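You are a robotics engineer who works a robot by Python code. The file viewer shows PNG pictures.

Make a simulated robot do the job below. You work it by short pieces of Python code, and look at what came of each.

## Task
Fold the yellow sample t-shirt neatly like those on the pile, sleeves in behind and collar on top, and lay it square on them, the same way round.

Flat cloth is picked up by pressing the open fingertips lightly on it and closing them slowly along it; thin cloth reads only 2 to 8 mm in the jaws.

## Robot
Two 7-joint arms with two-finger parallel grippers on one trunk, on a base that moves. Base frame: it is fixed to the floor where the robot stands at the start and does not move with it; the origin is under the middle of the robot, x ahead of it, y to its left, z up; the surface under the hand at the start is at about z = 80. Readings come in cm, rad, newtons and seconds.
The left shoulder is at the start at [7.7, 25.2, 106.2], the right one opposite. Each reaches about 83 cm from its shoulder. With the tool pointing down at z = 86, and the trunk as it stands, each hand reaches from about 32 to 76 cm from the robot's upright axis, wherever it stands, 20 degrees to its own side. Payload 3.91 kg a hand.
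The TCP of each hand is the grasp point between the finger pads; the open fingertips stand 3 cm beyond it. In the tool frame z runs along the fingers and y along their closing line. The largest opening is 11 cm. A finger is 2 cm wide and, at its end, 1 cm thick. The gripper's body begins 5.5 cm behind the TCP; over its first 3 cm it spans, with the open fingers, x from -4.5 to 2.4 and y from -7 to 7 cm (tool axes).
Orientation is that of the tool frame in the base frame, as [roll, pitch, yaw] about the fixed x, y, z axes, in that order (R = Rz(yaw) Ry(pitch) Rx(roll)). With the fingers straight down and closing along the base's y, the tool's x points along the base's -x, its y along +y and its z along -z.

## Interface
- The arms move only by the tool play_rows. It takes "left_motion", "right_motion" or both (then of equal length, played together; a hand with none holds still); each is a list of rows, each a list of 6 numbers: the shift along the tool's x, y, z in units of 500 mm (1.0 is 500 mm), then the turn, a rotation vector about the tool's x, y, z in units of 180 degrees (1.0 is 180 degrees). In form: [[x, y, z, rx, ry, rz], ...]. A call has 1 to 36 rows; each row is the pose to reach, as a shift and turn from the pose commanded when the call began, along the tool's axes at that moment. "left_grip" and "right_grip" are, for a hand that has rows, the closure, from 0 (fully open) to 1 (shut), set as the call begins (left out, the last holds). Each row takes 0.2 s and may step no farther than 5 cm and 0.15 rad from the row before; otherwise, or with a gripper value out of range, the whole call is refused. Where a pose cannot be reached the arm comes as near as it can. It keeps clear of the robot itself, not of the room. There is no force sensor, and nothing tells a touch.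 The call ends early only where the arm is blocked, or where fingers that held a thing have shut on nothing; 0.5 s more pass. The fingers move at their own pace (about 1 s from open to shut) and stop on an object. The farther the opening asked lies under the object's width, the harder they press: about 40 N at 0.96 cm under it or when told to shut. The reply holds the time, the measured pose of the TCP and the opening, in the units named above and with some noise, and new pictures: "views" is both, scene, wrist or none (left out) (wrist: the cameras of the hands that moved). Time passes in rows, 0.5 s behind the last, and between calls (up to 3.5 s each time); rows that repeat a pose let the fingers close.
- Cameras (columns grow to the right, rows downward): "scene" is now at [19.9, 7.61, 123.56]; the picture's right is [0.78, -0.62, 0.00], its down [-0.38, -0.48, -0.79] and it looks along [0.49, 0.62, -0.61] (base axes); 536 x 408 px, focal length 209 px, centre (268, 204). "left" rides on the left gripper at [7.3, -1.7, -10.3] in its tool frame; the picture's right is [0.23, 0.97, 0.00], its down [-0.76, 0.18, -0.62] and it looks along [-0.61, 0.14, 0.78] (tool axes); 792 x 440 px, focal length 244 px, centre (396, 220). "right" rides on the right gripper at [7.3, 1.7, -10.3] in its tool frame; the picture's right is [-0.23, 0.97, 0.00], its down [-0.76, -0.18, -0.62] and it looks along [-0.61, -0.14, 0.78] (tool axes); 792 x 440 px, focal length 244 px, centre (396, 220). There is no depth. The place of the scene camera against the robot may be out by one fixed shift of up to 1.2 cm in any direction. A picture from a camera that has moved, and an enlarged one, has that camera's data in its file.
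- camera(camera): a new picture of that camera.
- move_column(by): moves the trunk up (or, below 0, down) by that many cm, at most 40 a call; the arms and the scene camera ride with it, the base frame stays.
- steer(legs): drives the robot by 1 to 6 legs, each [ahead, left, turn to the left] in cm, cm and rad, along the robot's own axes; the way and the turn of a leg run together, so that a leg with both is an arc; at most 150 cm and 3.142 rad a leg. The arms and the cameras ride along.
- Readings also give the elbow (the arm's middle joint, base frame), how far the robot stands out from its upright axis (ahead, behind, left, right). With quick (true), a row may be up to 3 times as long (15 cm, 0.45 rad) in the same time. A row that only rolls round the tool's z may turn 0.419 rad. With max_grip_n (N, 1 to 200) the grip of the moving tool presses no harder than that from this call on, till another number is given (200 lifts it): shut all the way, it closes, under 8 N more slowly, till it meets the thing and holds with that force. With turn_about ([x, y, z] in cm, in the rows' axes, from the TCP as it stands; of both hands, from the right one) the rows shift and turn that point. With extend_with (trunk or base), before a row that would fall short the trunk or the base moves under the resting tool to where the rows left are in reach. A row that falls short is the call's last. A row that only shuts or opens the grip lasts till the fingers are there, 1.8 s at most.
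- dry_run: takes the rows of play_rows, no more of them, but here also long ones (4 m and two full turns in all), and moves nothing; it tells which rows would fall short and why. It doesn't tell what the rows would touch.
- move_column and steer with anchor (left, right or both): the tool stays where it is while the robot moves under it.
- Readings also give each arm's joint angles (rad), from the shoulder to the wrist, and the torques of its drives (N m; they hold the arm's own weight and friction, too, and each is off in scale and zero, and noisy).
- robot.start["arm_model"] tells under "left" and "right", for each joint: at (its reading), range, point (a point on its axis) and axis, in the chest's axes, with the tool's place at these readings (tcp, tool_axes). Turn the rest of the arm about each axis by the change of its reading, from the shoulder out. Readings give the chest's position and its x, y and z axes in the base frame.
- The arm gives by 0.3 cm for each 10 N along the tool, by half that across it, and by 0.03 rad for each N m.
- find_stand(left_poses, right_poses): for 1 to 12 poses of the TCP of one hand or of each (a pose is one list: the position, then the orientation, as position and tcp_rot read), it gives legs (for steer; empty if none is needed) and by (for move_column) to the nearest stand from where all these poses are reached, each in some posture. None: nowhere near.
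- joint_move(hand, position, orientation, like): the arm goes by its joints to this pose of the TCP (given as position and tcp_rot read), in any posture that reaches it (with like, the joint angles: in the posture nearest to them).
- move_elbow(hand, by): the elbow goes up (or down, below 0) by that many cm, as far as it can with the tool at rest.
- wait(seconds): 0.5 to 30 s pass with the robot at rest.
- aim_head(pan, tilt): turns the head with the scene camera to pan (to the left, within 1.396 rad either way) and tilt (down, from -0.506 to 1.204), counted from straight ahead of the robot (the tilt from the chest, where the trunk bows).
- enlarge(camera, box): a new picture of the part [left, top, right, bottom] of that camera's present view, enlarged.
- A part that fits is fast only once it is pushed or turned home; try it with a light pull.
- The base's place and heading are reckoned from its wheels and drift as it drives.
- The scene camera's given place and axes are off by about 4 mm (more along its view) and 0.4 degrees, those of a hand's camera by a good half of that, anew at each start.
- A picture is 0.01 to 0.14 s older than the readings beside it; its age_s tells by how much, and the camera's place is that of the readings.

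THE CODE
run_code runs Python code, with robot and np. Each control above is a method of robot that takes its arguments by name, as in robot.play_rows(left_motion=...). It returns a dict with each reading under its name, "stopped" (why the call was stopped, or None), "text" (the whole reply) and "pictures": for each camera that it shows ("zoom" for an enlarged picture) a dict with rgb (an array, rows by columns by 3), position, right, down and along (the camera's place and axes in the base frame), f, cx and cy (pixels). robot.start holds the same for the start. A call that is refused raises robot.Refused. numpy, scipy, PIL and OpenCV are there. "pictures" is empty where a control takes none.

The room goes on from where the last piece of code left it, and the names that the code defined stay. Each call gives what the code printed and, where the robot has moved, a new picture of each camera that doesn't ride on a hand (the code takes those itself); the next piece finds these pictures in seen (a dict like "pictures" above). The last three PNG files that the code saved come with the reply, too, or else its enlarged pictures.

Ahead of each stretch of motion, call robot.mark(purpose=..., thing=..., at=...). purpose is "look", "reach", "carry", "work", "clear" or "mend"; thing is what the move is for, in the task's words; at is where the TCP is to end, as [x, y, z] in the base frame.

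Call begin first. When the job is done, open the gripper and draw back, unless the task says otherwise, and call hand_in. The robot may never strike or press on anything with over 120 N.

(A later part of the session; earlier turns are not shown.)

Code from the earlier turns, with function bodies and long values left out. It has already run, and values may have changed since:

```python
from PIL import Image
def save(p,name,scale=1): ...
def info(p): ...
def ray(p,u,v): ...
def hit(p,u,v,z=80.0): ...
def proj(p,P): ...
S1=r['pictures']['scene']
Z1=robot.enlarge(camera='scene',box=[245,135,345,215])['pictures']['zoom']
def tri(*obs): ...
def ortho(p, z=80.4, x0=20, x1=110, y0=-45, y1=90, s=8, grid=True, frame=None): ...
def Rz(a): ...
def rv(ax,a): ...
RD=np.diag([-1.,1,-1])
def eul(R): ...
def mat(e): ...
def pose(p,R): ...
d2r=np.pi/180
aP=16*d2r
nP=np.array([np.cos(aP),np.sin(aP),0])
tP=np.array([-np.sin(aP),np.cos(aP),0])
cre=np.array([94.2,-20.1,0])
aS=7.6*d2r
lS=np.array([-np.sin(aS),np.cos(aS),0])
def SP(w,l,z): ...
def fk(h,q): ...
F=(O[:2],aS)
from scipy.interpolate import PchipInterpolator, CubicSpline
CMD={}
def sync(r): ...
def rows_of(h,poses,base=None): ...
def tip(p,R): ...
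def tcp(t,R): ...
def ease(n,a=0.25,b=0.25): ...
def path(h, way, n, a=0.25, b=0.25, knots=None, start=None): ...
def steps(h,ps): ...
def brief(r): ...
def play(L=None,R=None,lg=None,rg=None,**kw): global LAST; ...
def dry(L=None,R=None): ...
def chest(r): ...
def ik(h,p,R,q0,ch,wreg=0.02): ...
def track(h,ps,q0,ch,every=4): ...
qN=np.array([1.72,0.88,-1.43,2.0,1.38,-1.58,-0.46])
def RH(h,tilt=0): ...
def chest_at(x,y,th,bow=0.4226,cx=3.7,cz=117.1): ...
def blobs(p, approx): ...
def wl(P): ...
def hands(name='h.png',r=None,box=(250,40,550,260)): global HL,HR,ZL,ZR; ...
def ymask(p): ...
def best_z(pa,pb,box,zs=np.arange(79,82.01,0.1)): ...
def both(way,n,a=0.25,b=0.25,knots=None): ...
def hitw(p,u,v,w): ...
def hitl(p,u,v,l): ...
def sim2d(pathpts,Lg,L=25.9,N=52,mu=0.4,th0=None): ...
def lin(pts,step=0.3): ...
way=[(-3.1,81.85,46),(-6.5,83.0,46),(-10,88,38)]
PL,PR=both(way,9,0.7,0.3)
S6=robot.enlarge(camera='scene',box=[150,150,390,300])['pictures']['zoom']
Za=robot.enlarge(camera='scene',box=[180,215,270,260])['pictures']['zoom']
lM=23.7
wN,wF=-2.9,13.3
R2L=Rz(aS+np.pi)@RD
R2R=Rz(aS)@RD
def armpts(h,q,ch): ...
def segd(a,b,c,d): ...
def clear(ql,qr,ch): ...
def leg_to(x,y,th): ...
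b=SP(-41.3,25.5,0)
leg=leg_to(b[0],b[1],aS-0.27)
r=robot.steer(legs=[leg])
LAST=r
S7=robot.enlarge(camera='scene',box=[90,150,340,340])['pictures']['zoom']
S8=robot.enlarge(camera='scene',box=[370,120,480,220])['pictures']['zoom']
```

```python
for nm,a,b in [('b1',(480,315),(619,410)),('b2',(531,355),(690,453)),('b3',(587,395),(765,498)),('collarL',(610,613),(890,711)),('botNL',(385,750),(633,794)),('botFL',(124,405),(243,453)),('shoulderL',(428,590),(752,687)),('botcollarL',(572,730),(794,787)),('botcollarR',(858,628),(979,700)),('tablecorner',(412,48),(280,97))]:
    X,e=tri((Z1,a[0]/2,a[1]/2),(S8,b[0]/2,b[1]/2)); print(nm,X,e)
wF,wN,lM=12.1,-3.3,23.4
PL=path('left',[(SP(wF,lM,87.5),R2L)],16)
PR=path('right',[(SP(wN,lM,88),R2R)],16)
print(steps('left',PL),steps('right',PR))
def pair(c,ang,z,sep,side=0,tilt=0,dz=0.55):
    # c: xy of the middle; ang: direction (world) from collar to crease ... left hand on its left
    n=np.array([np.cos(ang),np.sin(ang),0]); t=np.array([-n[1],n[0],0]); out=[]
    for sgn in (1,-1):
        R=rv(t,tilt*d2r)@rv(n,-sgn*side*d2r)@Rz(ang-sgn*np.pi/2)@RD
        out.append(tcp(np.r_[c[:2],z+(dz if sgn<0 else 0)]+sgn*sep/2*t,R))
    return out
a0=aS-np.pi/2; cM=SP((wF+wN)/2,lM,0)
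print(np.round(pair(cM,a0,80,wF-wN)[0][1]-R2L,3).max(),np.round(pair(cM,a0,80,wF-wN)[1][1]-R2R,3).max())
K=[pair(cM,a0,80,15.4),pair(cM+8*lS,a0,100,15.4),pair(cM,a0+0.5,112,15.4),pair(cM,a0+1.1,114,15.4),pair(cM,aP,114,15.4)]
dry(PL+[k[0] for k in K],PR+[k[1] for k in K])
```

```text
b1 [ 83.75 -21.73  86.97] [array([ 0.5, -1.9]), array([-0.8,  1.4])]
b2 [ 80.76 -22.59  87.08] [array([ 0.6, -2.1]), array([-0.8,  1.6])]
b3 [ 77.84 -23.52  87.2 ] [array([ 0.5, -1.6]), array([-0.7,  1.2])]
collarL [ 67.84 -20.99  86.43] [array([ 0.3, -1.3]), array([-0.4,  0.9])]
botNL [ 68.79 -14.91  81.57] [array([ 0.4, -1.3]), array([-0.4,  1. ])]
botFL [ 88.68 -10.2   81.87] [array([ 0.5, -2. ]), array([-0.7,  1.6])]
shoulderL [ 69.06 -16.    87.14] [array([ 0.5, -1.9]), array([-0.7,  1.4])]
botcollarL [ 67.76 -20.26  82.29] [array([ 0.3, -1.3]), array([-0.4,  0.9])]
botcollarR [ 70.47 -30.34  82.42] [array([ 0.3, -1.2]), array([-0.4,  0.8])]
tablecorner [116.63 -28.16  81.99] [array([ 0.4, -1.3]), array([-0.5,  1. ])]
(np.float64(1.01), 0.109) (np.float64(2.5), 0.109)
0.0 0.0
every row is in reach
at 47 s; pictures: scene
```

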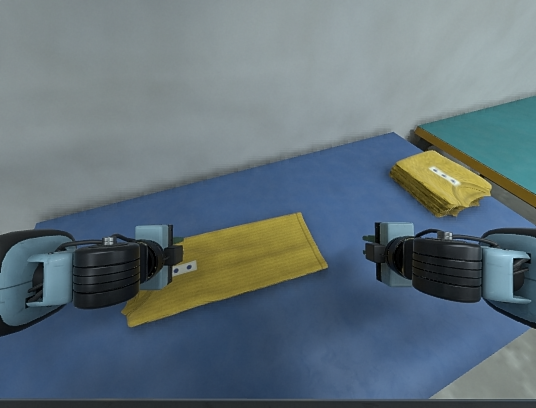

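```python
robot.mark(purpose='reach',thing='yellow sample t-shirt, both edges at the mid-line',at=[float(x) for x in SP(wF,lM,83)])
r=play(PL,PR,0.48,0.48); brief(r)
hands(box=(200,20,600,250))
L3,R3=HL,HR
Image.fromarray(np.vstack([ortho(HL,z=80.2,x0=-2,x1=20,y0=-6,y1=56,s=18,frame=F),ortho(HR,z=81.0,x0=-10,x1=12,y0=-6,y1=56,s=18,frame=F)])).save('o.png')
```

```text
t 50.7 stopped None
left tip wlz [12.05 23.39 87.57] err [-0.06 -0.01  0.07] rot err 0.003 open 5.77 
   q [1.913, 0.532, -1.663, 1.646, 1.492, -1.442, -1.735] tau [14.37, -0.3, 6.34, -1.29, 0.01, -0.34, 0.28] elbow [60.1, 78.7, 113.68]
right tip wlz [-3.32 23.42 88.07] err [-0.03  0.03  0.07] rot err 0.004 open 5.77 
   q [1.707, -0.016, -1.491, 1.705, 1.293, -1.689, 1.407] tau [14.84, -3.8, 9.63, 0.2, 0.09, -0.04, -0.21] elbow [52.82, 18.01, 107.2]
at 51 s; pictures: scene, h.png, o.png
```

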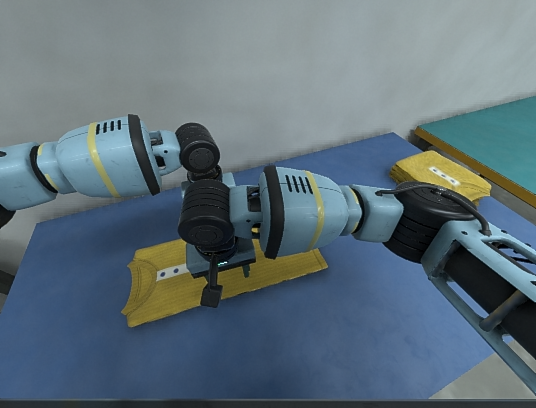

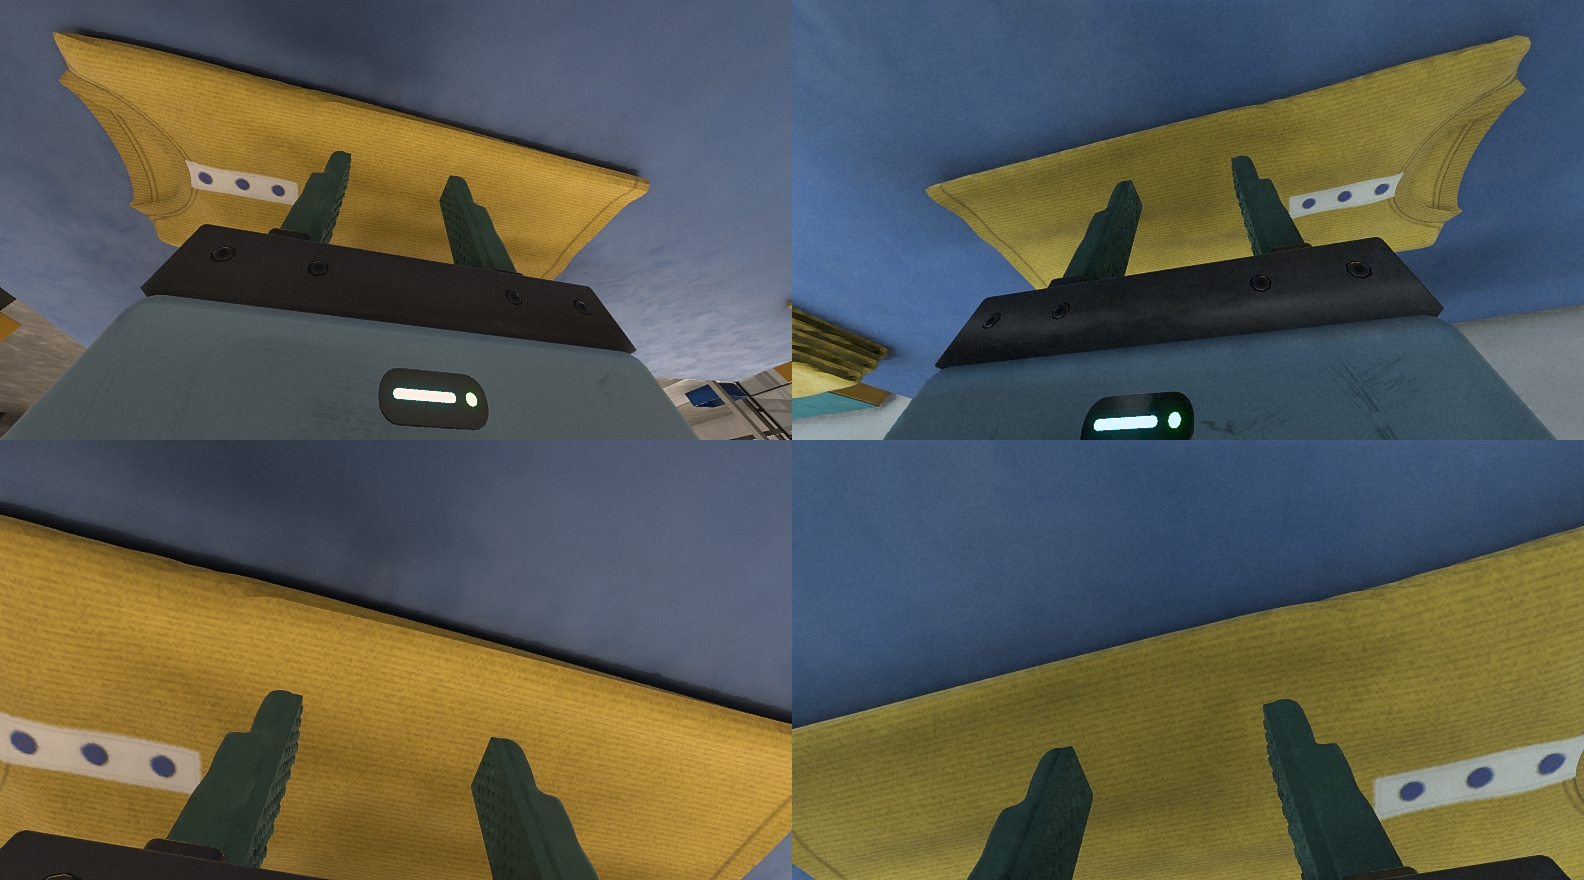

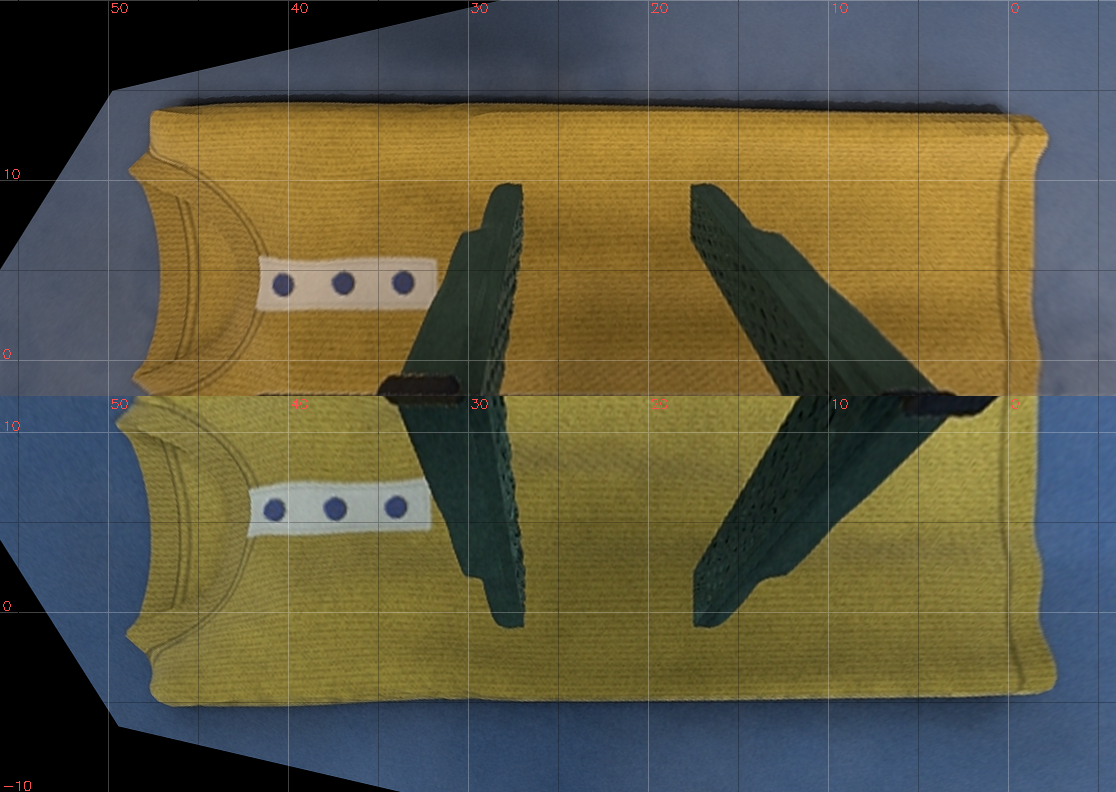

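```python
lM=23.3; wF,wN=12.1,-3.2
PL=path('left',[(SP(wF,lM,80.05),R2L)],7,0.25,0.6)
PR=path('right',[(SP(wN,lM,80.6),R2R)],7,0.25,0.6)
r=play(PL,PR); brief(r)
hands()
```

```text
t 52.5 stopped None
left tip wlz [12.02 23.29 80.17] err [-0.09 -0.01  0.12] rot err 0.004 open 5.77 
   q [1.798, 0.497, -1.723, 1.567, 1.395, -1.325, -1.752] tau [13.25, 0.86, 5.67, -0.86, -0.04, -0.25, 0.28] elbow [59.9, 77.7, 110.0]
right tip wlz [-3.2  23.32 80.81] err [-0.01  0.02  0.21] rot err 0.003 open 5.77 
   q [1.609, -0.009, -1.597, 1.63, 1.183, -1.571, 1.361] tau [12.85, -4.64, 7.53, 0.19, -0.05, 0.12, -0.2] elbow [51.6, 17.91, 103.91]
at 53 s; pictures: scene, h.png
```

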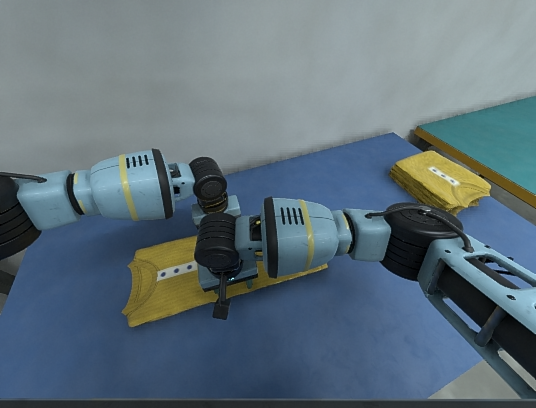

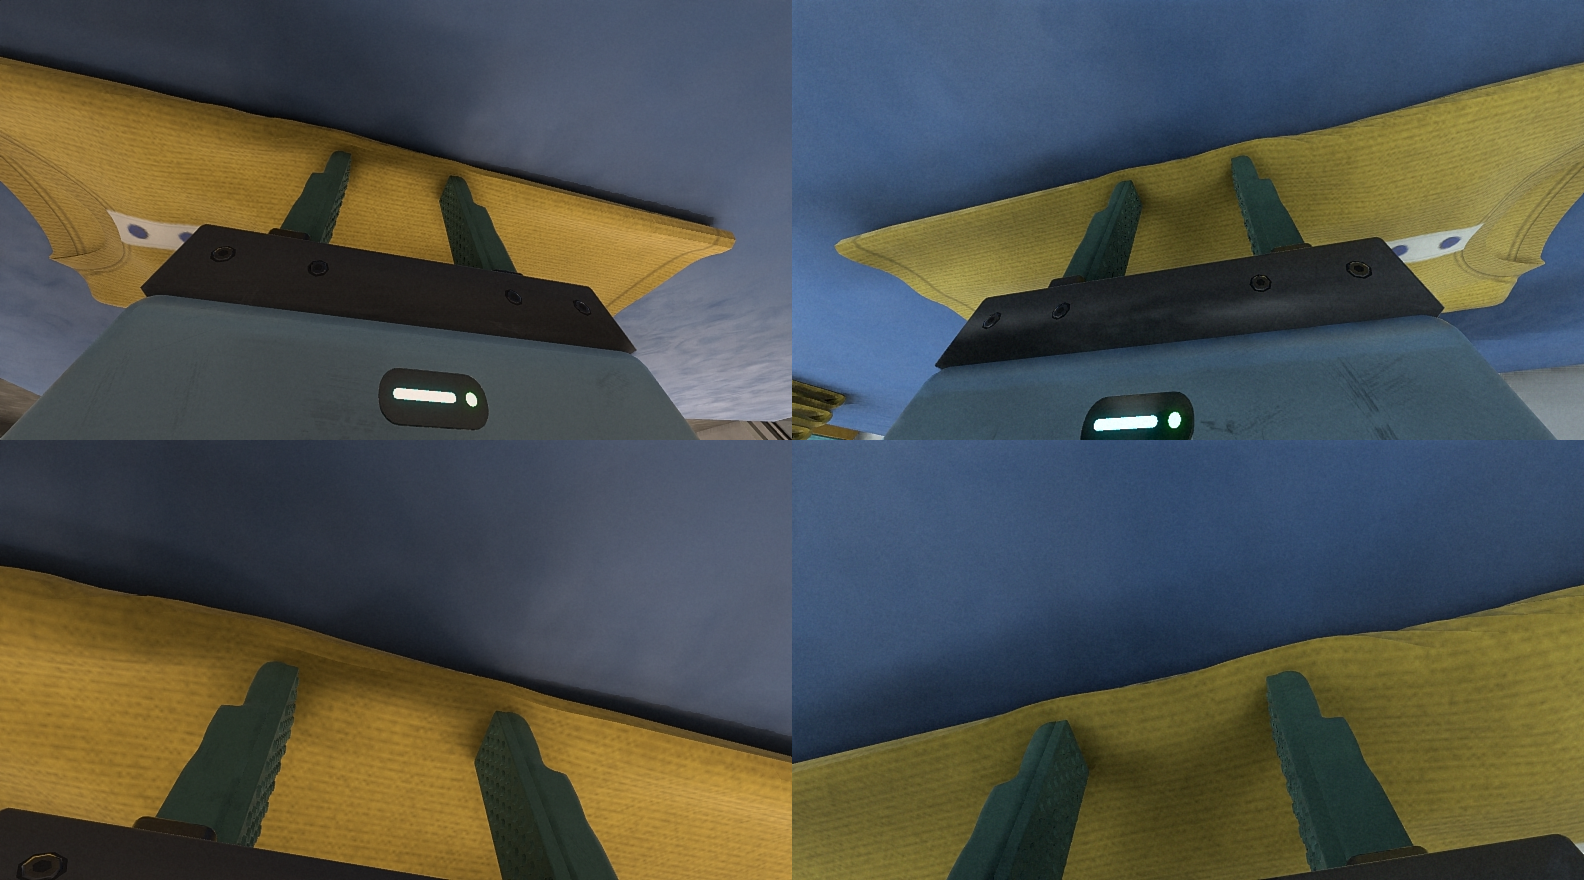

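```python
PL=path('left',[(SP(wF,lM,79.88),R2L)],1)
PR=path('right',[(SP(wN,lM,80.52),R2R)],1)
r=play(PL,PR,0.58,0.58)
r=play([CMD['left']],[CMD['right']],0.69,0.69); brief(r)
hands(box=(300,90,500,230))
```

```text
t 54.1 stopped None
left tip wlz [12.03 23.21 80.07] err [-0.07 -0.09  0.19] rot err 0.003 open 3.19 
   q [1.794, 0.494, -1.723, 1.562, 1.395, -1.326, -1.752] tau [12.67, 1.01, 5.1, -0.7, -0.01, -0.15, 0.29] elbow [59.91, 77.61, 109.89]
right tip wlz [-3.17 23.36 80.8 ] err [0.02 0.05 0.28] rot err 0.005 open 3.22 
   q [1.606, -0.007, -1.593, 1.628, 1.187, -1.569, 1.358] tau [13.31, -4.3, 7.27, 0.17, 0.04, 0.07, -0.16] elbow [51.61, 17.9, 103.8]
at 54 s; pictures: scene, h.png
```

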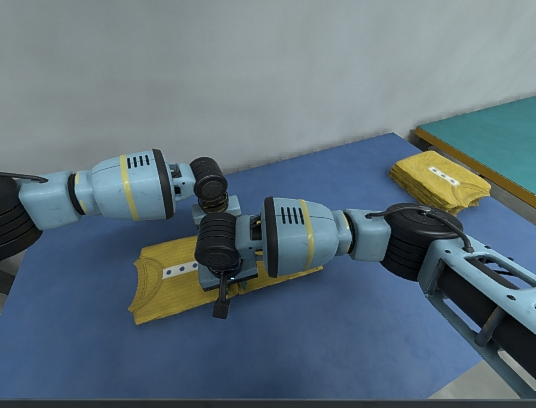

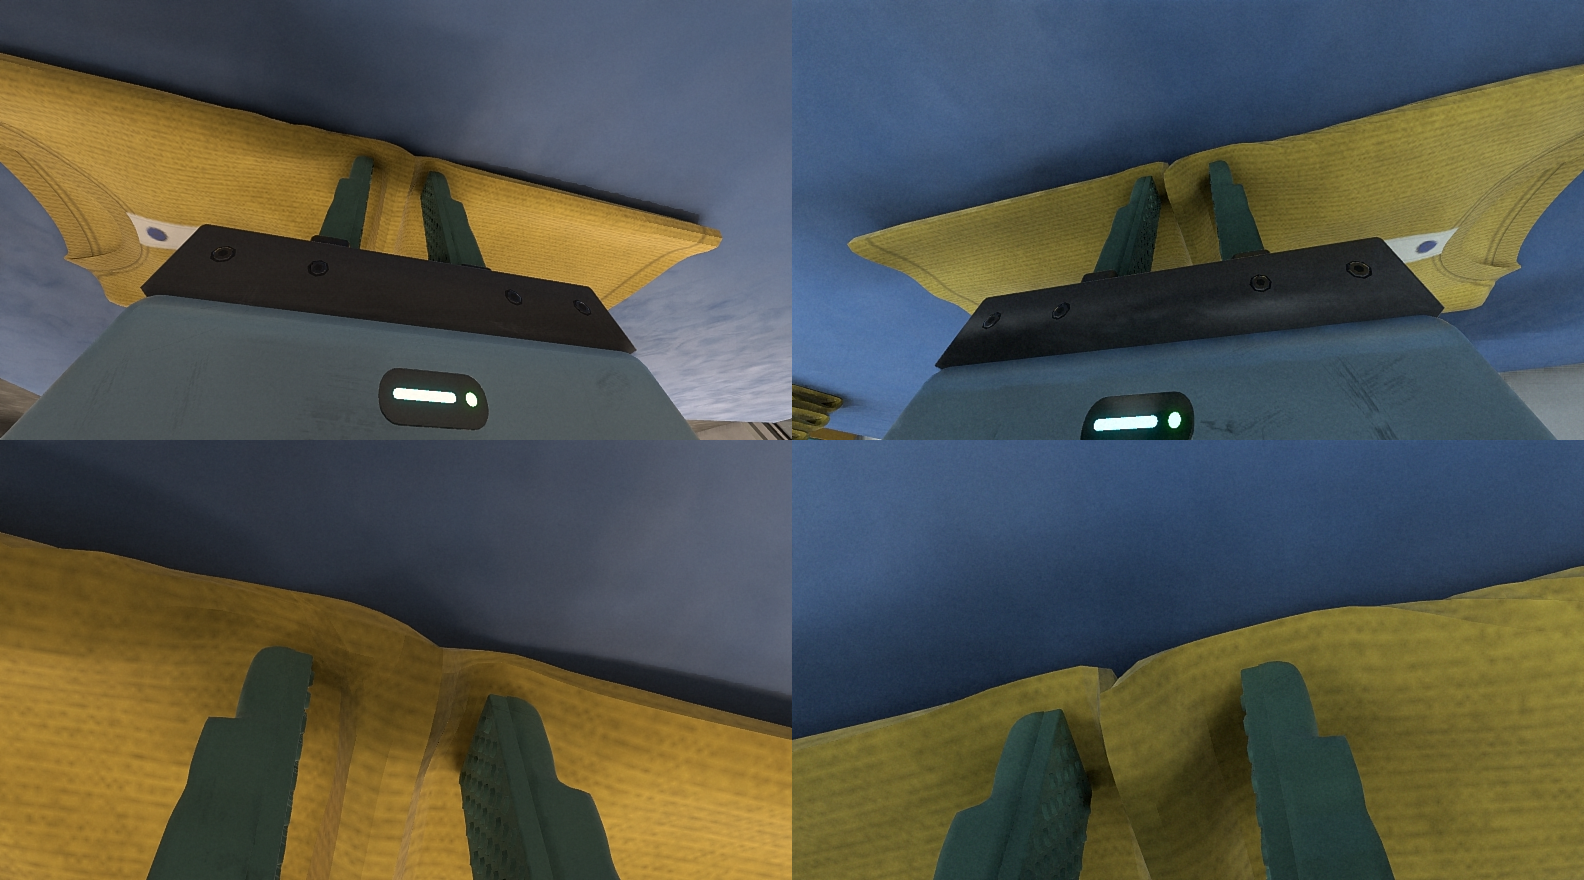

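```python
r=play([CMD['left']],[CMD['right']],0.82,0.82)
r=play([CMD['left']],[CMD['right']],1,1); brief(r)
hands(box=(320,110,480,230))
```

```text
t 55.6 stopped None
left tip wlz [12.04 23.26 80.08] err [-0.06 -0.04  0.2 ] rot err 0.004 open 0.67 
   q [1.794, 0.496, -1.721, 1.564, 1.393, -1.325, -1.756] tau [12.93, 1.1, 4.89, -1.48, -0.26, -0.24, 0.21] elbow [59.88, 77.7, 109.91]
right tip wlz [-3.19 23.34 80.85] err [0.01 0.03 0.33] rot err 0.006 open 0.73 
   q [1.606, -0.007, -1.592, 1.628, 1.187, -1.571, 1.358] tau [12.34, -4.57, 6.82, 0.11, 0.19, 0.03, -0.09] elbow [51.61, 17.9, 103.8]
at 56 s; pictures: scene, h.png
```

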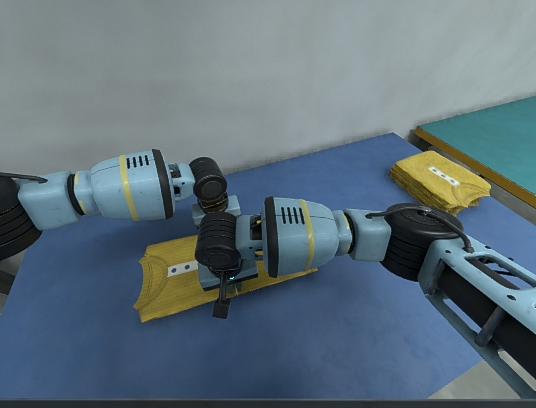

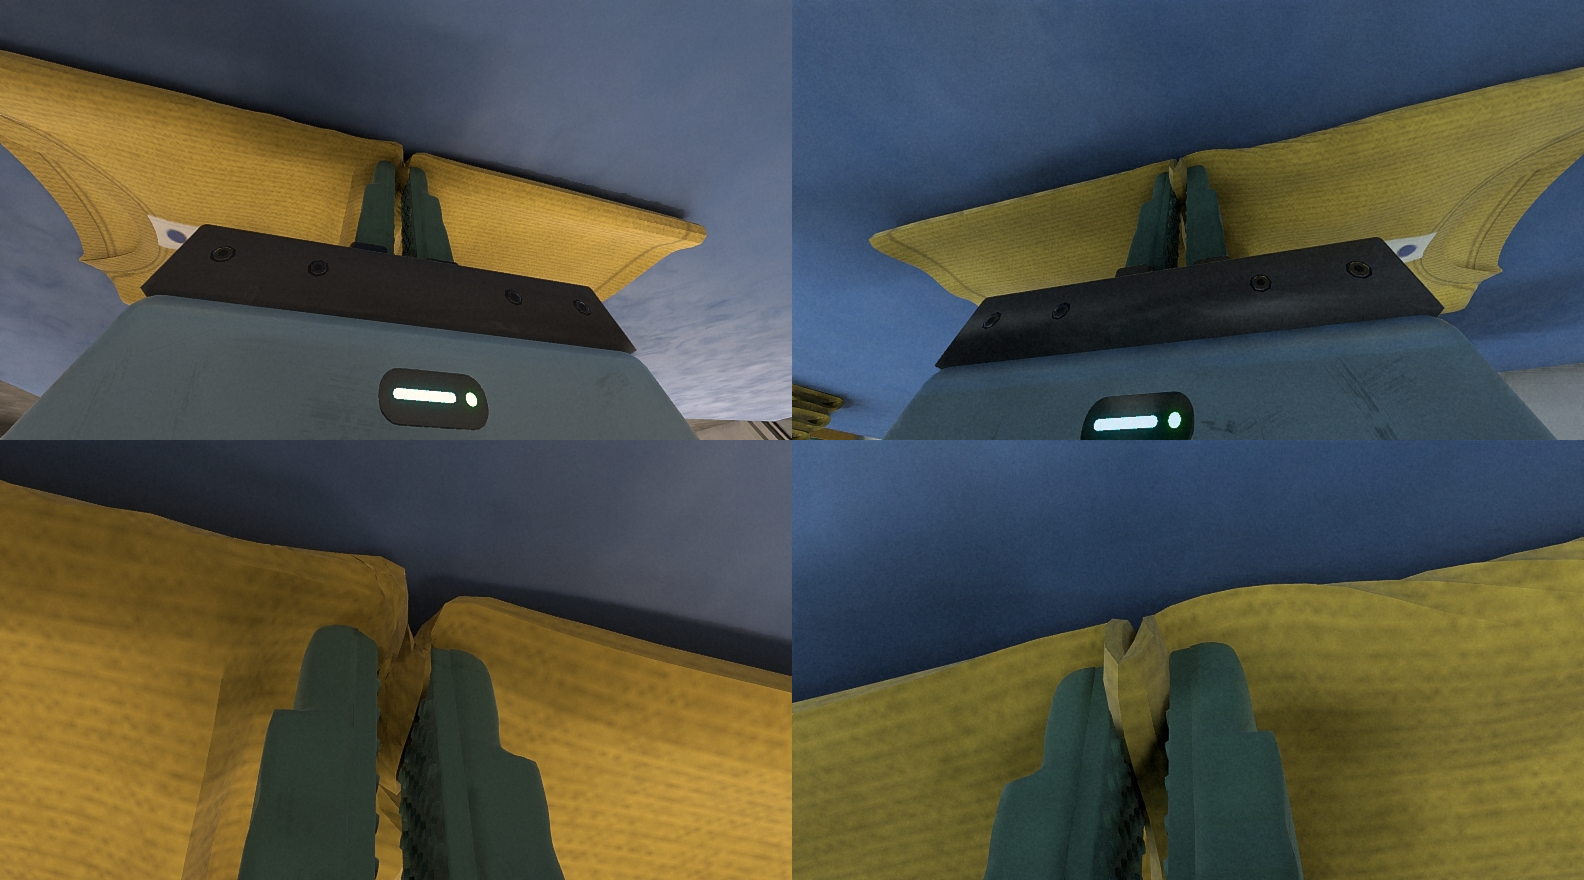

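```python
print('legs',[hit(S1,u/2,v/2,0).round(0) for u,v in [(665,699),(738,654)]])
def best_tilt(stand,side):
    c2=chest_at(*stand); out=None
    for tilt in range(0,50,5):
        Pl,Pr=pair(cre-2.5*nP,aP,87.5,15.3,side,tilt)
        ql,e1,e2,_=ik('left',*Pl,qN,c2); qr,e3,e4,_=ik('right',*Pr,qN,c2)
        if max(e1,e3)>0.1 or min(ql[3],qr[3])<0.55 or min(ql[5],qr[5])<-1.95: break
        out=(tilt,ql.round(2).tolist(),qr.round(2).tolist(),clear(ql,qr,c2))
    return out
for stand in [(37.5,-7.5,0),(37.5,-7.5,0.1),(35.5,-8,0.05),(35.5,-8,0.15),(33.5,-8.5,0.1),(37,-14,0.1)]:
    for side in (0,15):
        print(stand,'n',round(stand[0]*.972+stand[1]*.235,1),side,best_tilt(stand,side))
for tilt in (0,10,20):
    Pl,Pr=pair(cre-2.5*nP,aP,87.5,15.3,0,tilt)
    t=robot.find_stand(left_poses=[pose(*Pl)],right_poses=[pose(*Pr)]); print(tilt,t['text'])
    if t['legs']:
        x,y,th=LAST['robot x, y, heading']; lg=t['legs']; print(np.array([x,y])+Rz(th)[:2,:2]@np.array(lg[0][:2]),th+sum(l[2] for l in lg))
```

```text
legs [array([ 49., -40.,   0.]), array([ 55., -64.,  -0.])]
(37.5, -7.5, 0) n 34.7 0 (25, [1.76, -0.2, -1.33, 0.57, 1.59, -1.75, -0.51], [1.81, 0.29, -1.46, 0.85, 1.52, -1.92, -1.27], np.float64(15.3))
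(37.5, -7.5, 0) n 34.7 15 (25, [1.68, 0.05, -1.28, 0.98, 1.66, -1.53, -0.35], [1.76, 0.33, -1.33, 0.75, 1.64, -1.91, -1.34], np.float64(25.7))
(37.5, -7.5, 0.1) n 34.7 0 (15, [1.78, -0.31, -1.39, 0.62, 1.49, -1.67, -0.47], [1.78, 0.62, -1.43, 1.3, 1.53, -1.77, -1.06], np.float64(15.3))
(37.5, -7.5, 0.1) n 34.7 15 (25, [1.7, -0.15, -1.28, 0.75, 1.64, -1.56, -0.48], [1.73, 0.54, -1.32, 0.98, 1.69, -1.88, -1.22], np.float64(25.7))
(35.5, -8, 0.05) n 32.6 0 (15, [1.8, -0.26, -1.38, 0.57, 1.49, -1.67, -0.51], [1.81, 0.46, -1.44, 1.09, 1.5, -1.78, -1.17], np.float64(15.3))
(35.5, -8, 0.05) n 32.6 15 (25, [1.71, -0.11, -1.27, 0.7, 1.64, -1.57, -0.52], [1.77, 0.33, -1.33, 0.66, 1.62, -1.91, -1.38], np.float64(25.7))
(35.5, -8, 0.15) n 32.6 0 (5, [1.81, -0.36, -1.44, 0.63, 1.39, -1.58, -0.46], [1.77, 0.76, -1.42, 1.47, 1.46, -1.63, -1.0], np.float64(15.3))
(35.5, -8, 0.15) n 32.6 15 (20, [1.74, -0.28, -1.29, 0.56, 1.58, -1.54, -0.6], [1.72, 0.63, -1.3, 1.06, 1.68, -1.8, -1.22], np.float64(25.7))
(33.5, -8.5, 0.1) n 30.6 0 (5, [1.82, -0.32, -1.43, 0.58, 1.4, -1.58, -0.5], [1.8, 0.61, -1.43, 1.28, 1.45, -1.63, -1.09], np.float64(15.3))
(33.5, -8.5, 0.1) n 30.6 15 (15, [1.75, -0.16, -1.31, 0.7, 1.54, -1.48, -0.54], [1.75, 0.52, -1.31, 0.94, 1.63, -1.75, -1.29], np.float64(25.7))
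(37, -14, 0.1) n 32.7 0 (20, [1.77, -0.14, -1.37, 0.73, 1.55, -1.73, -0.52], [1.79, 0.4, -1.43, 1.08, 1.55, -1.84, -1.05], np.float64(15.3))
(37, -14, 0.1) n 32.7 15 (30, [1.69, -0.02, -1.25, 0.77, 1.71, -1.65, -0.55], [1.75, 0.31, -1.31, 0.73, 1.67, -1.95, -1.22], np.float64(25.7))
0 legs: [[22.5, -52.5, 0.0]]
by: 0.0
[ 32.93995302 -10.23825523] -0.156
10 legs: None
by: None
20 legs: None
by: None
at 56 s; pictures: scene
```

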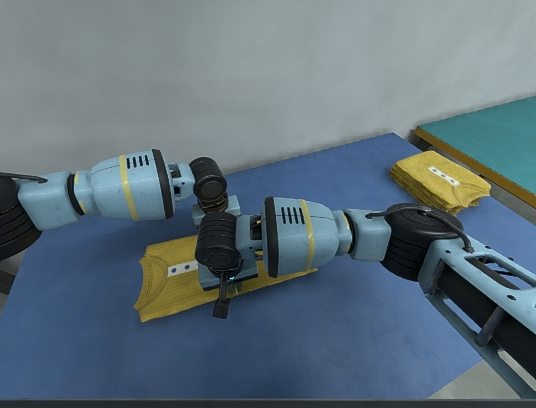

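```python
ST=(36.3,-7.8,0.02)
x,y,th=LAST['robot x, y, heading']
def to_now(P):  # world point as seen from stand ST -> same place against the robot now
    return np.array([x,y,0])+Rz(th-ST[2])@(np.r_[P[:2],0]-np.array([ST[0],ST[1],0]))
cPre=cre-25.5*nP; print(cPre,Rz(-ST[2])@(cPre-np.array([ST[0],ST[1],0])))
cEnd=to_now(cPre); aEnd=aP+th-ST[2]
cM=SP((wF+wN)/2,lM,0); sep=wF-wN
def pair_path(keys,knots,n,a=0.25,b=0.25,dz=0.68):
    f=PchipInterpolator(knots,np.array(keys,float)); L=[];R=[]
    for s in np.clip(ease(n,a,b),0,1):
        cx,cy,z,ang,side,tilt,sp=f(s); l,r_=pair(np.array([cx,cy]),ang,z,sp,side,tilt,dz); L.append(l);R.append(r_)
    return L,R
c1=cM+1.5*lS
keys=[(*cM[:2],79.9,a0,0,0,sep),(*c1[:2],94,a0,0,0,sep),(*c1[:2],105,a0+0.03,0,0,sep),(*(0.5*c1+0.5*cEnd)[:2],111.5,a0+0.52*(aEnd-a0),0,7,sep),(*cEnd[:2],112.5,aEnd,0,15,sep)]
PL,PR=pair_path(keys,[0,0.21,0.39,0.7,1],34,0.2,0.3)
print(steps('left',PL),steps('right',PR)); dry(PL,PR)
ch=chest(LAST)
ql=track('left',PL,LAST['left_joint angles'],ch,5); qr=track('right',PR,LAST['right_joint angles'],ch,5); print(clear(ql,qr,ch))
```

```text
[ 69.68782675 -27.12875257   0.        ] [ 32.99460013 -19.99259897   0.        ]
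(np.float64(2.52), 0.116) (np.float64(3.26), 0.116)
every row is in reach
0 [ 1.8   0.5  -1.72  1.56  1.4  -1.33 -1.76] 0.0 0.0 [ 60.  78. 110.]
5 [ 1.93  0.56 -1.65  1.67  1.5  -1.46 -1.75] 0.0 0.0 [ 60.  80. 114.]
10 [ 2.11  0.58 -1.55  1.68  1.68 -1.65 -1.74] 0.0 0.0 [ 59.  80. 120.]
15 [ 2.23  0.52 -1.5   1.64  1.8  -1.76 -1.55] 0.0 0.0 [ 59.  78. 124.]
20 [ 2.35  0.31 -1.52  1.63  2.   -1.78 -0.78] 0.0 0.0 [ 59.  72. 128.]
25 [ 2.42  0.11 -1.53  1.58  2.18 -1.68 -0.18] 0.0 0.0 [ 58.  65. 130.]
30 [ 2.46 -0.05 -1.54  1.52  2.29 -1.55  0.21] 0.0 0.0 [ 57.  60. 132.]
33 [ 2.47 -0.08 -1.54  1.51  2.3  -1.52  0.28] 0.0 0.0 [ 56.  59. 132.]
0 [ 1.61 -0.01 -1.59  1.62  1.19 -1.57  1.36] 0.0 0.0 [ 52.  18. 104.]
5 [ 1.72 -0.05 -1.47  1.67  1.31 -1.71  1.41] 0.0 0.0 [ 53.  19. 108.]
10 [ 1.9  -0.1  -1.28  1.66  1.51 -1.87  1.44] 0.0 0.0 [ 54.  20. 114.]
15 [ 1.99 -0.02 -1.14  1.73  1.65 -1.98  1.31] 0.0 0.0 [ 54.  18. 118.]
20 [ 2.    0.41 -1.    2.02  1.94 -2.01  0.74] 0.0 0.0 [ 50.   4. 118.]
25 [ 2.1   0.76 -1.1   2.05  2.13 -2.01  0.04] 0.0 0.0 [ 43.  -5. 121.]
30 [ 2.34  0.95 -1.41  2.03  2.19 -2.01 -0.53] 0.0 0.0 [ 37.  -9. 124.]
33 [ 2.4   0.97 -1.49  2.02  2.19 -2.01 -0.64] 0.0 0.0 [ 36.  -9. 125.]
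15.3
at 56 s; pictures: scene
```

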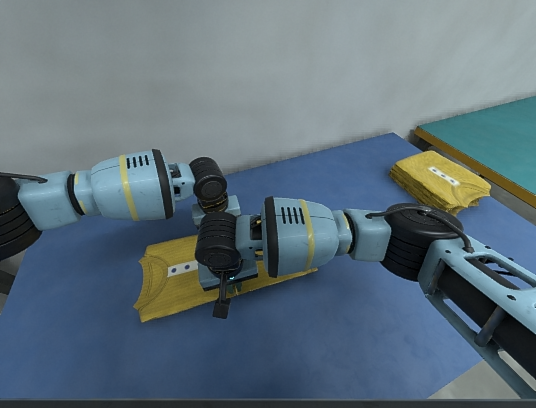

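```python
keys[3]=keys[3][:5]+(3,sep); keys[4]=keys[4][:5]+(8,sep)
PL,PR=pair_path(keys,[0,0.21,0.39,0.7,1],34,0.2,0.3)
dry(PL,PR)
robot.mark(purpose='work',thing='yellow sample t-shirt: fold in half, hem behind',at=[float(x) for x in PL[-1][0]])
r=play(PL,PR); brief(r)
hands(box=(230,0,590,250))
S9=robot.camera(camera='scene')['pictures']['scene']; save(S9,'s.png',2)
```

```text
every row is in reach
t 62.9 stopped None
left tip wlz [-15.1    4.26 112.5 ] err [-0.01  0.04 -0.  ] rot err 0.002 open 0.62 
   q [2.524, -0.099, -1.532, 1.548, 2.229, -1.518, 0.337] tau [10.46, 7.55, 5.72, -4.41, 0.13, -0.26, 0.26] elbow [55.29, 58.71, 132.91]
right tip wlz [-15.57 -11.11 113.21] err [-0.02 -0.04  0.03] rot err 0.002 open 0.67 
   q [2.452, 1.03, -1.485, 2.098, 2.145, -1.939, -0.644] tau [11.41, -4.58, 8.34, -3.7, 0.13, -0.08, -0.26] elbow [34.0, -10.01, 125.19]
at 63 s; pictures: scene, h.png, s.png
```

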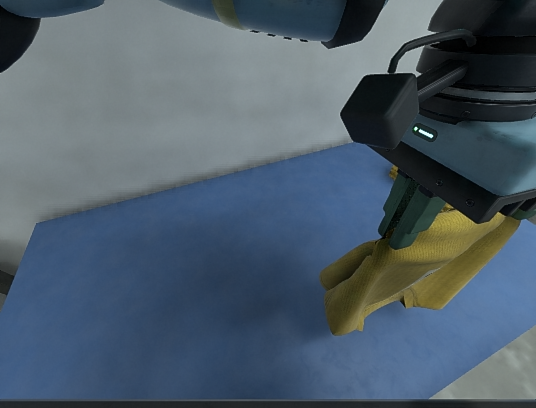

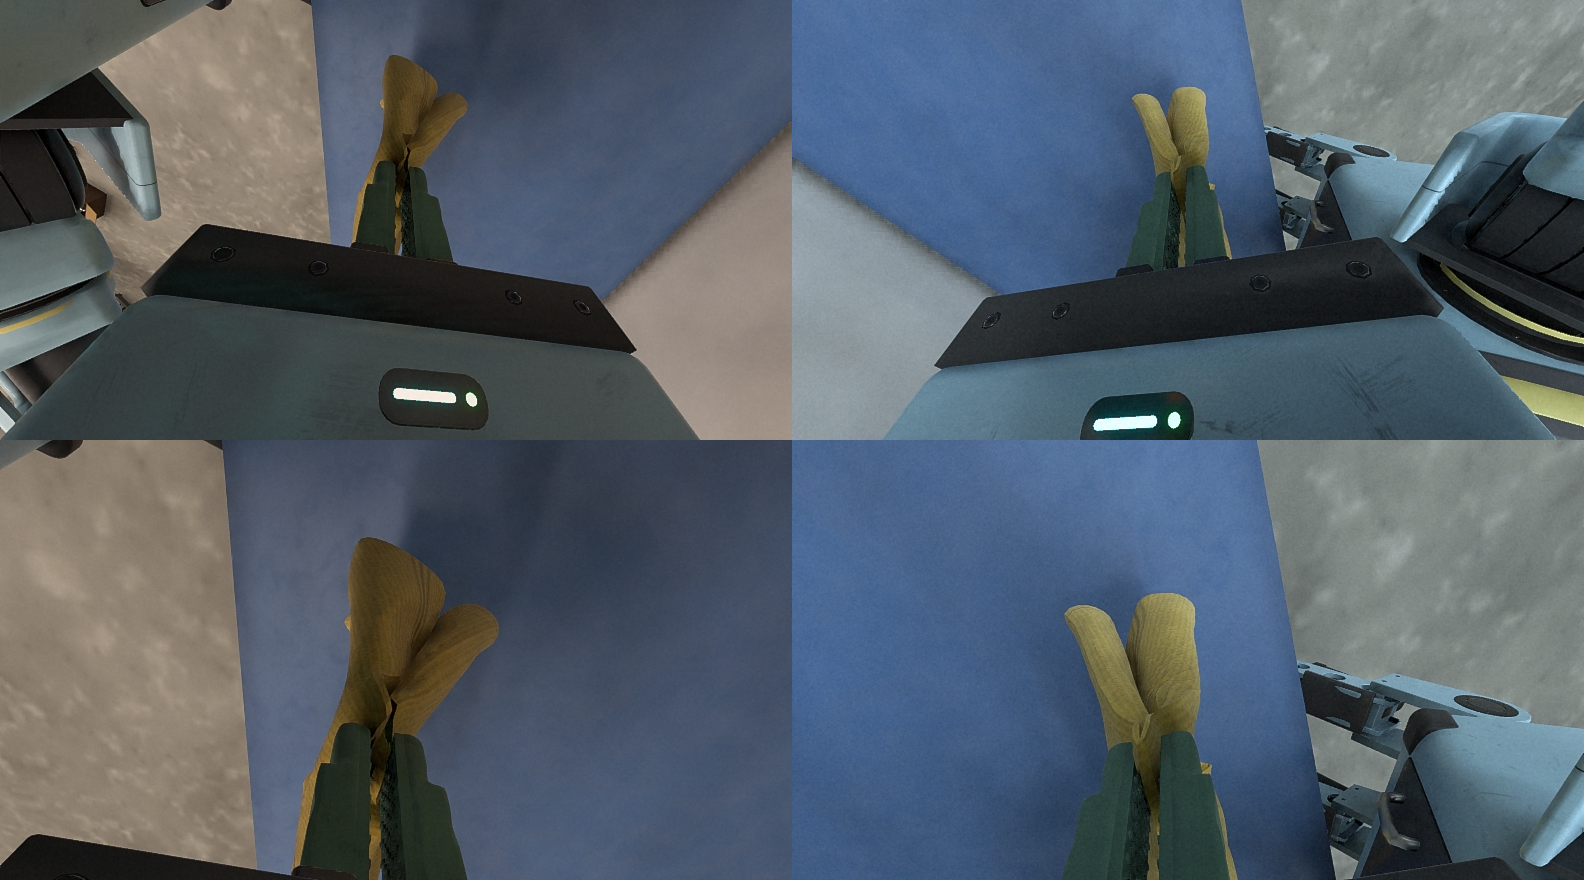

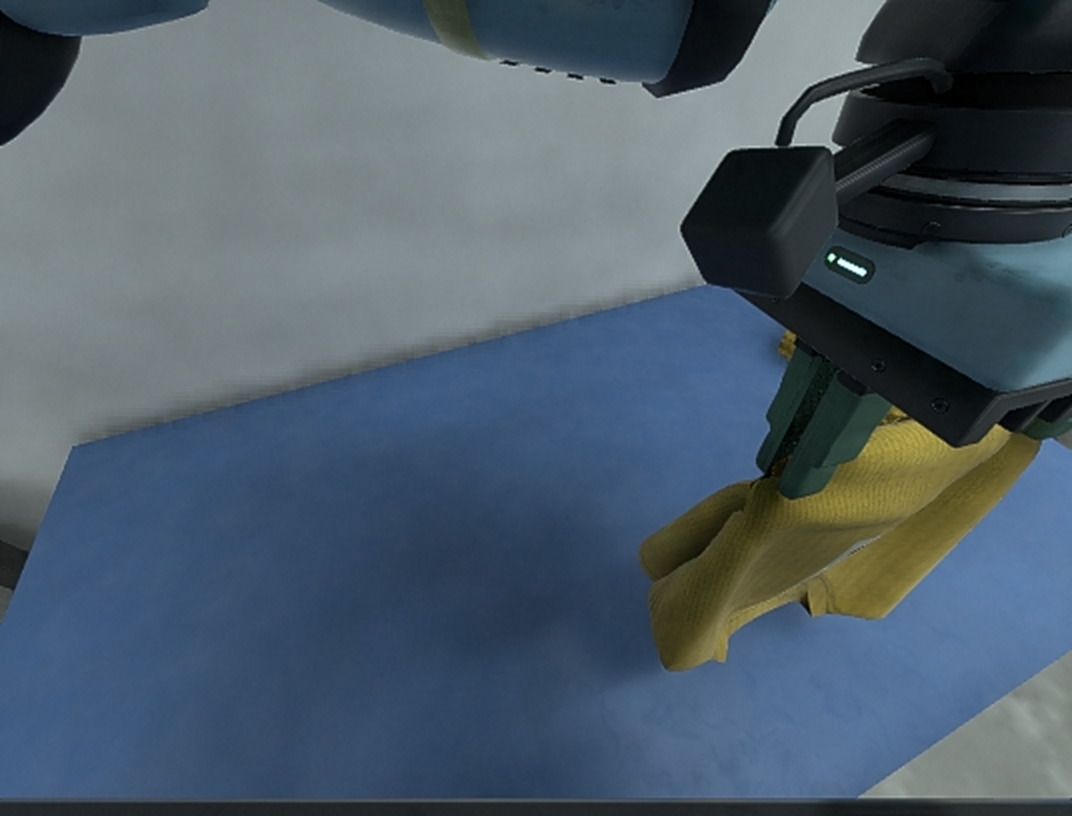

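```python
Za=robot.enlarge(camera='scene',box=[305,185,536,360])['pictures']['zoom']; save(Za,'za.png',2)
for nm,obs in dict(shL=[(S9,676/2,670/2),(HL,390,56)],collarL=[(S9,722/2,661/2),(HL,380,104)],hemL=[(S9,642/2,555/2),(HL,464,98)],shR=[(S9,880/2,618/2),(HR,1203-792,91)],collarR=[(S9,812/2,615/2),(HR,1215-792,185)]).items():
    X,e=tri(*obs); c=X-np.r_[cEnd[:2],0]; print(nm,(Rz(-aEnd)@c).round(1),e)
```

```text
shL [-4.7 11.9 95.8] [array([-5.5, -3.1]), array([-6.8,  5. ])]
collarL [-5.1  6.4 92. ] [array([-2.9, -1. ]), array([-2.6,  2.4])]
hemL [ 4.4 10.1 94.6] [array([-3.1, -1.9]), array([-5.4,  2.7])]
shR [-5.4 -8.3 93.3] [array([-2.9, -2.7]), array([ 3.7, -2. ])]
collarR [-4.2  1.4 99.6] [array([-4.2, -5. ]), array([ 5.5, -2.5])]
at 63 s; pictures: za.png
```

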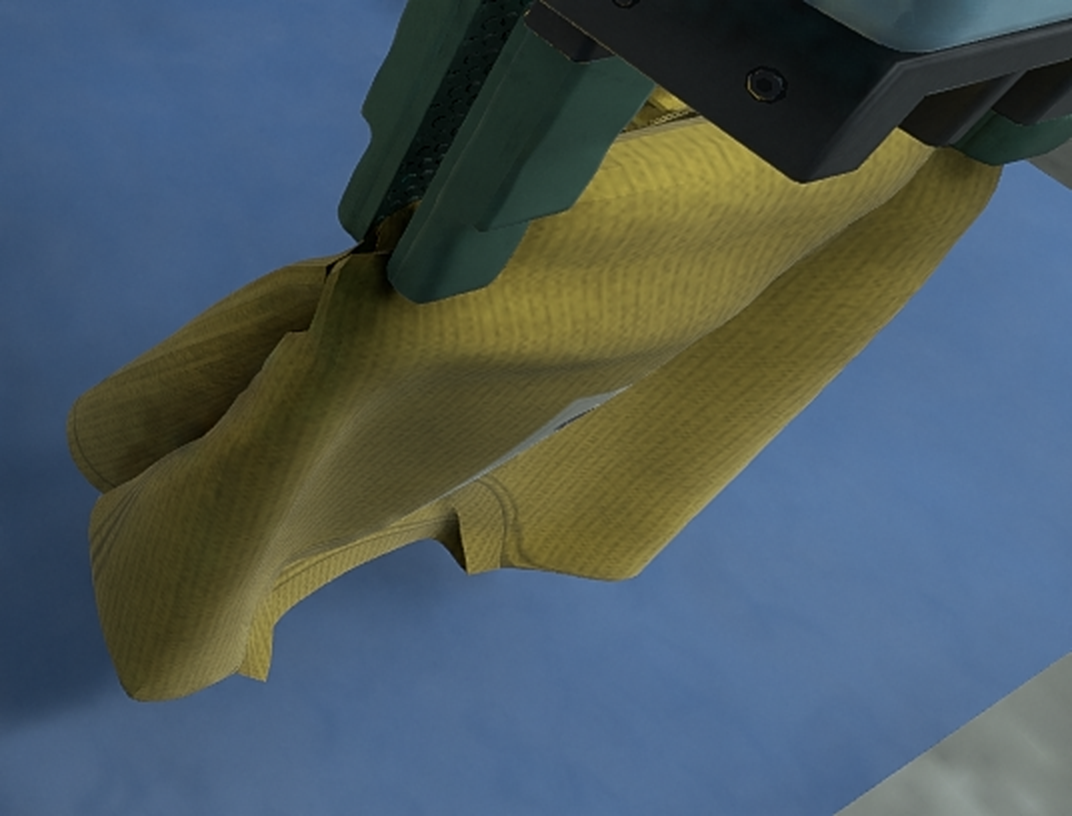

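```python
leg=leg_to(*ST); print(leg)
robot.mark(purpose='carry',thing='folded yellow t-shirt to the pile',at=[float(x) for x in np.r_[(cre+7.6*tP-2*nP)[:2],90]])
r=robot.steer(legs=[leg]); LAST=r; sync(r); print(r['text'])
hands(box=(230,0,590,250))
S10=robot.camera(camera='scene')['pictures']['scene']; save(S10,'s.png',2)
```

```text
[21.00262472139265, -51.68072555583797, 0.176]
time_s: 68.3
left_position: [67.94, -19.34, 115.47]
left_tcp_rot: [-3.002, 0.0, 1.855]
left_opening: 0.62
left_joint angles: [2.524, -0.099, -1.531, 1.546, 2.229, -1.52, 0.335]
left_joint torques: [10.5, 7.24, 5.48, -4.64, 0.12, -0.26, 0.28]
left_elbow: [69.5, 12.29, 132.9]
right_position: [72.23, -34.07, 116.14]
right_tcp_rot: [3.002, 0.0, -1.286]
right_opening: 0.67
right_joint angles: [2.452, 1.03, -1.485, 2.098, 2.145, -1.939, -0.644]
right_joint torques: [11.15, -5.08, 8.15, -4.08, 0.22, -0.15, -0.23]
right_elbow: [60.99, -59.11, 125.2]
trunk travel left (down, up): [-42.4, 9.1]
robot x, y, heading: [36.24, -7.89, 0.03]
stands out: [43.0, 28.0, 31.0, 59.0]
chest position: [40.09, -7.58, 117.07]
chest axes: [[0.9113, 0.0281, -0.4108], [-0.0305, 0.9995, 0.0008], [0.4107, 0.0118, 0.9117]]
head pan, tilt: [0.002, 0.848]
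at 69 s; pictures: scene, h.png, s.png
```

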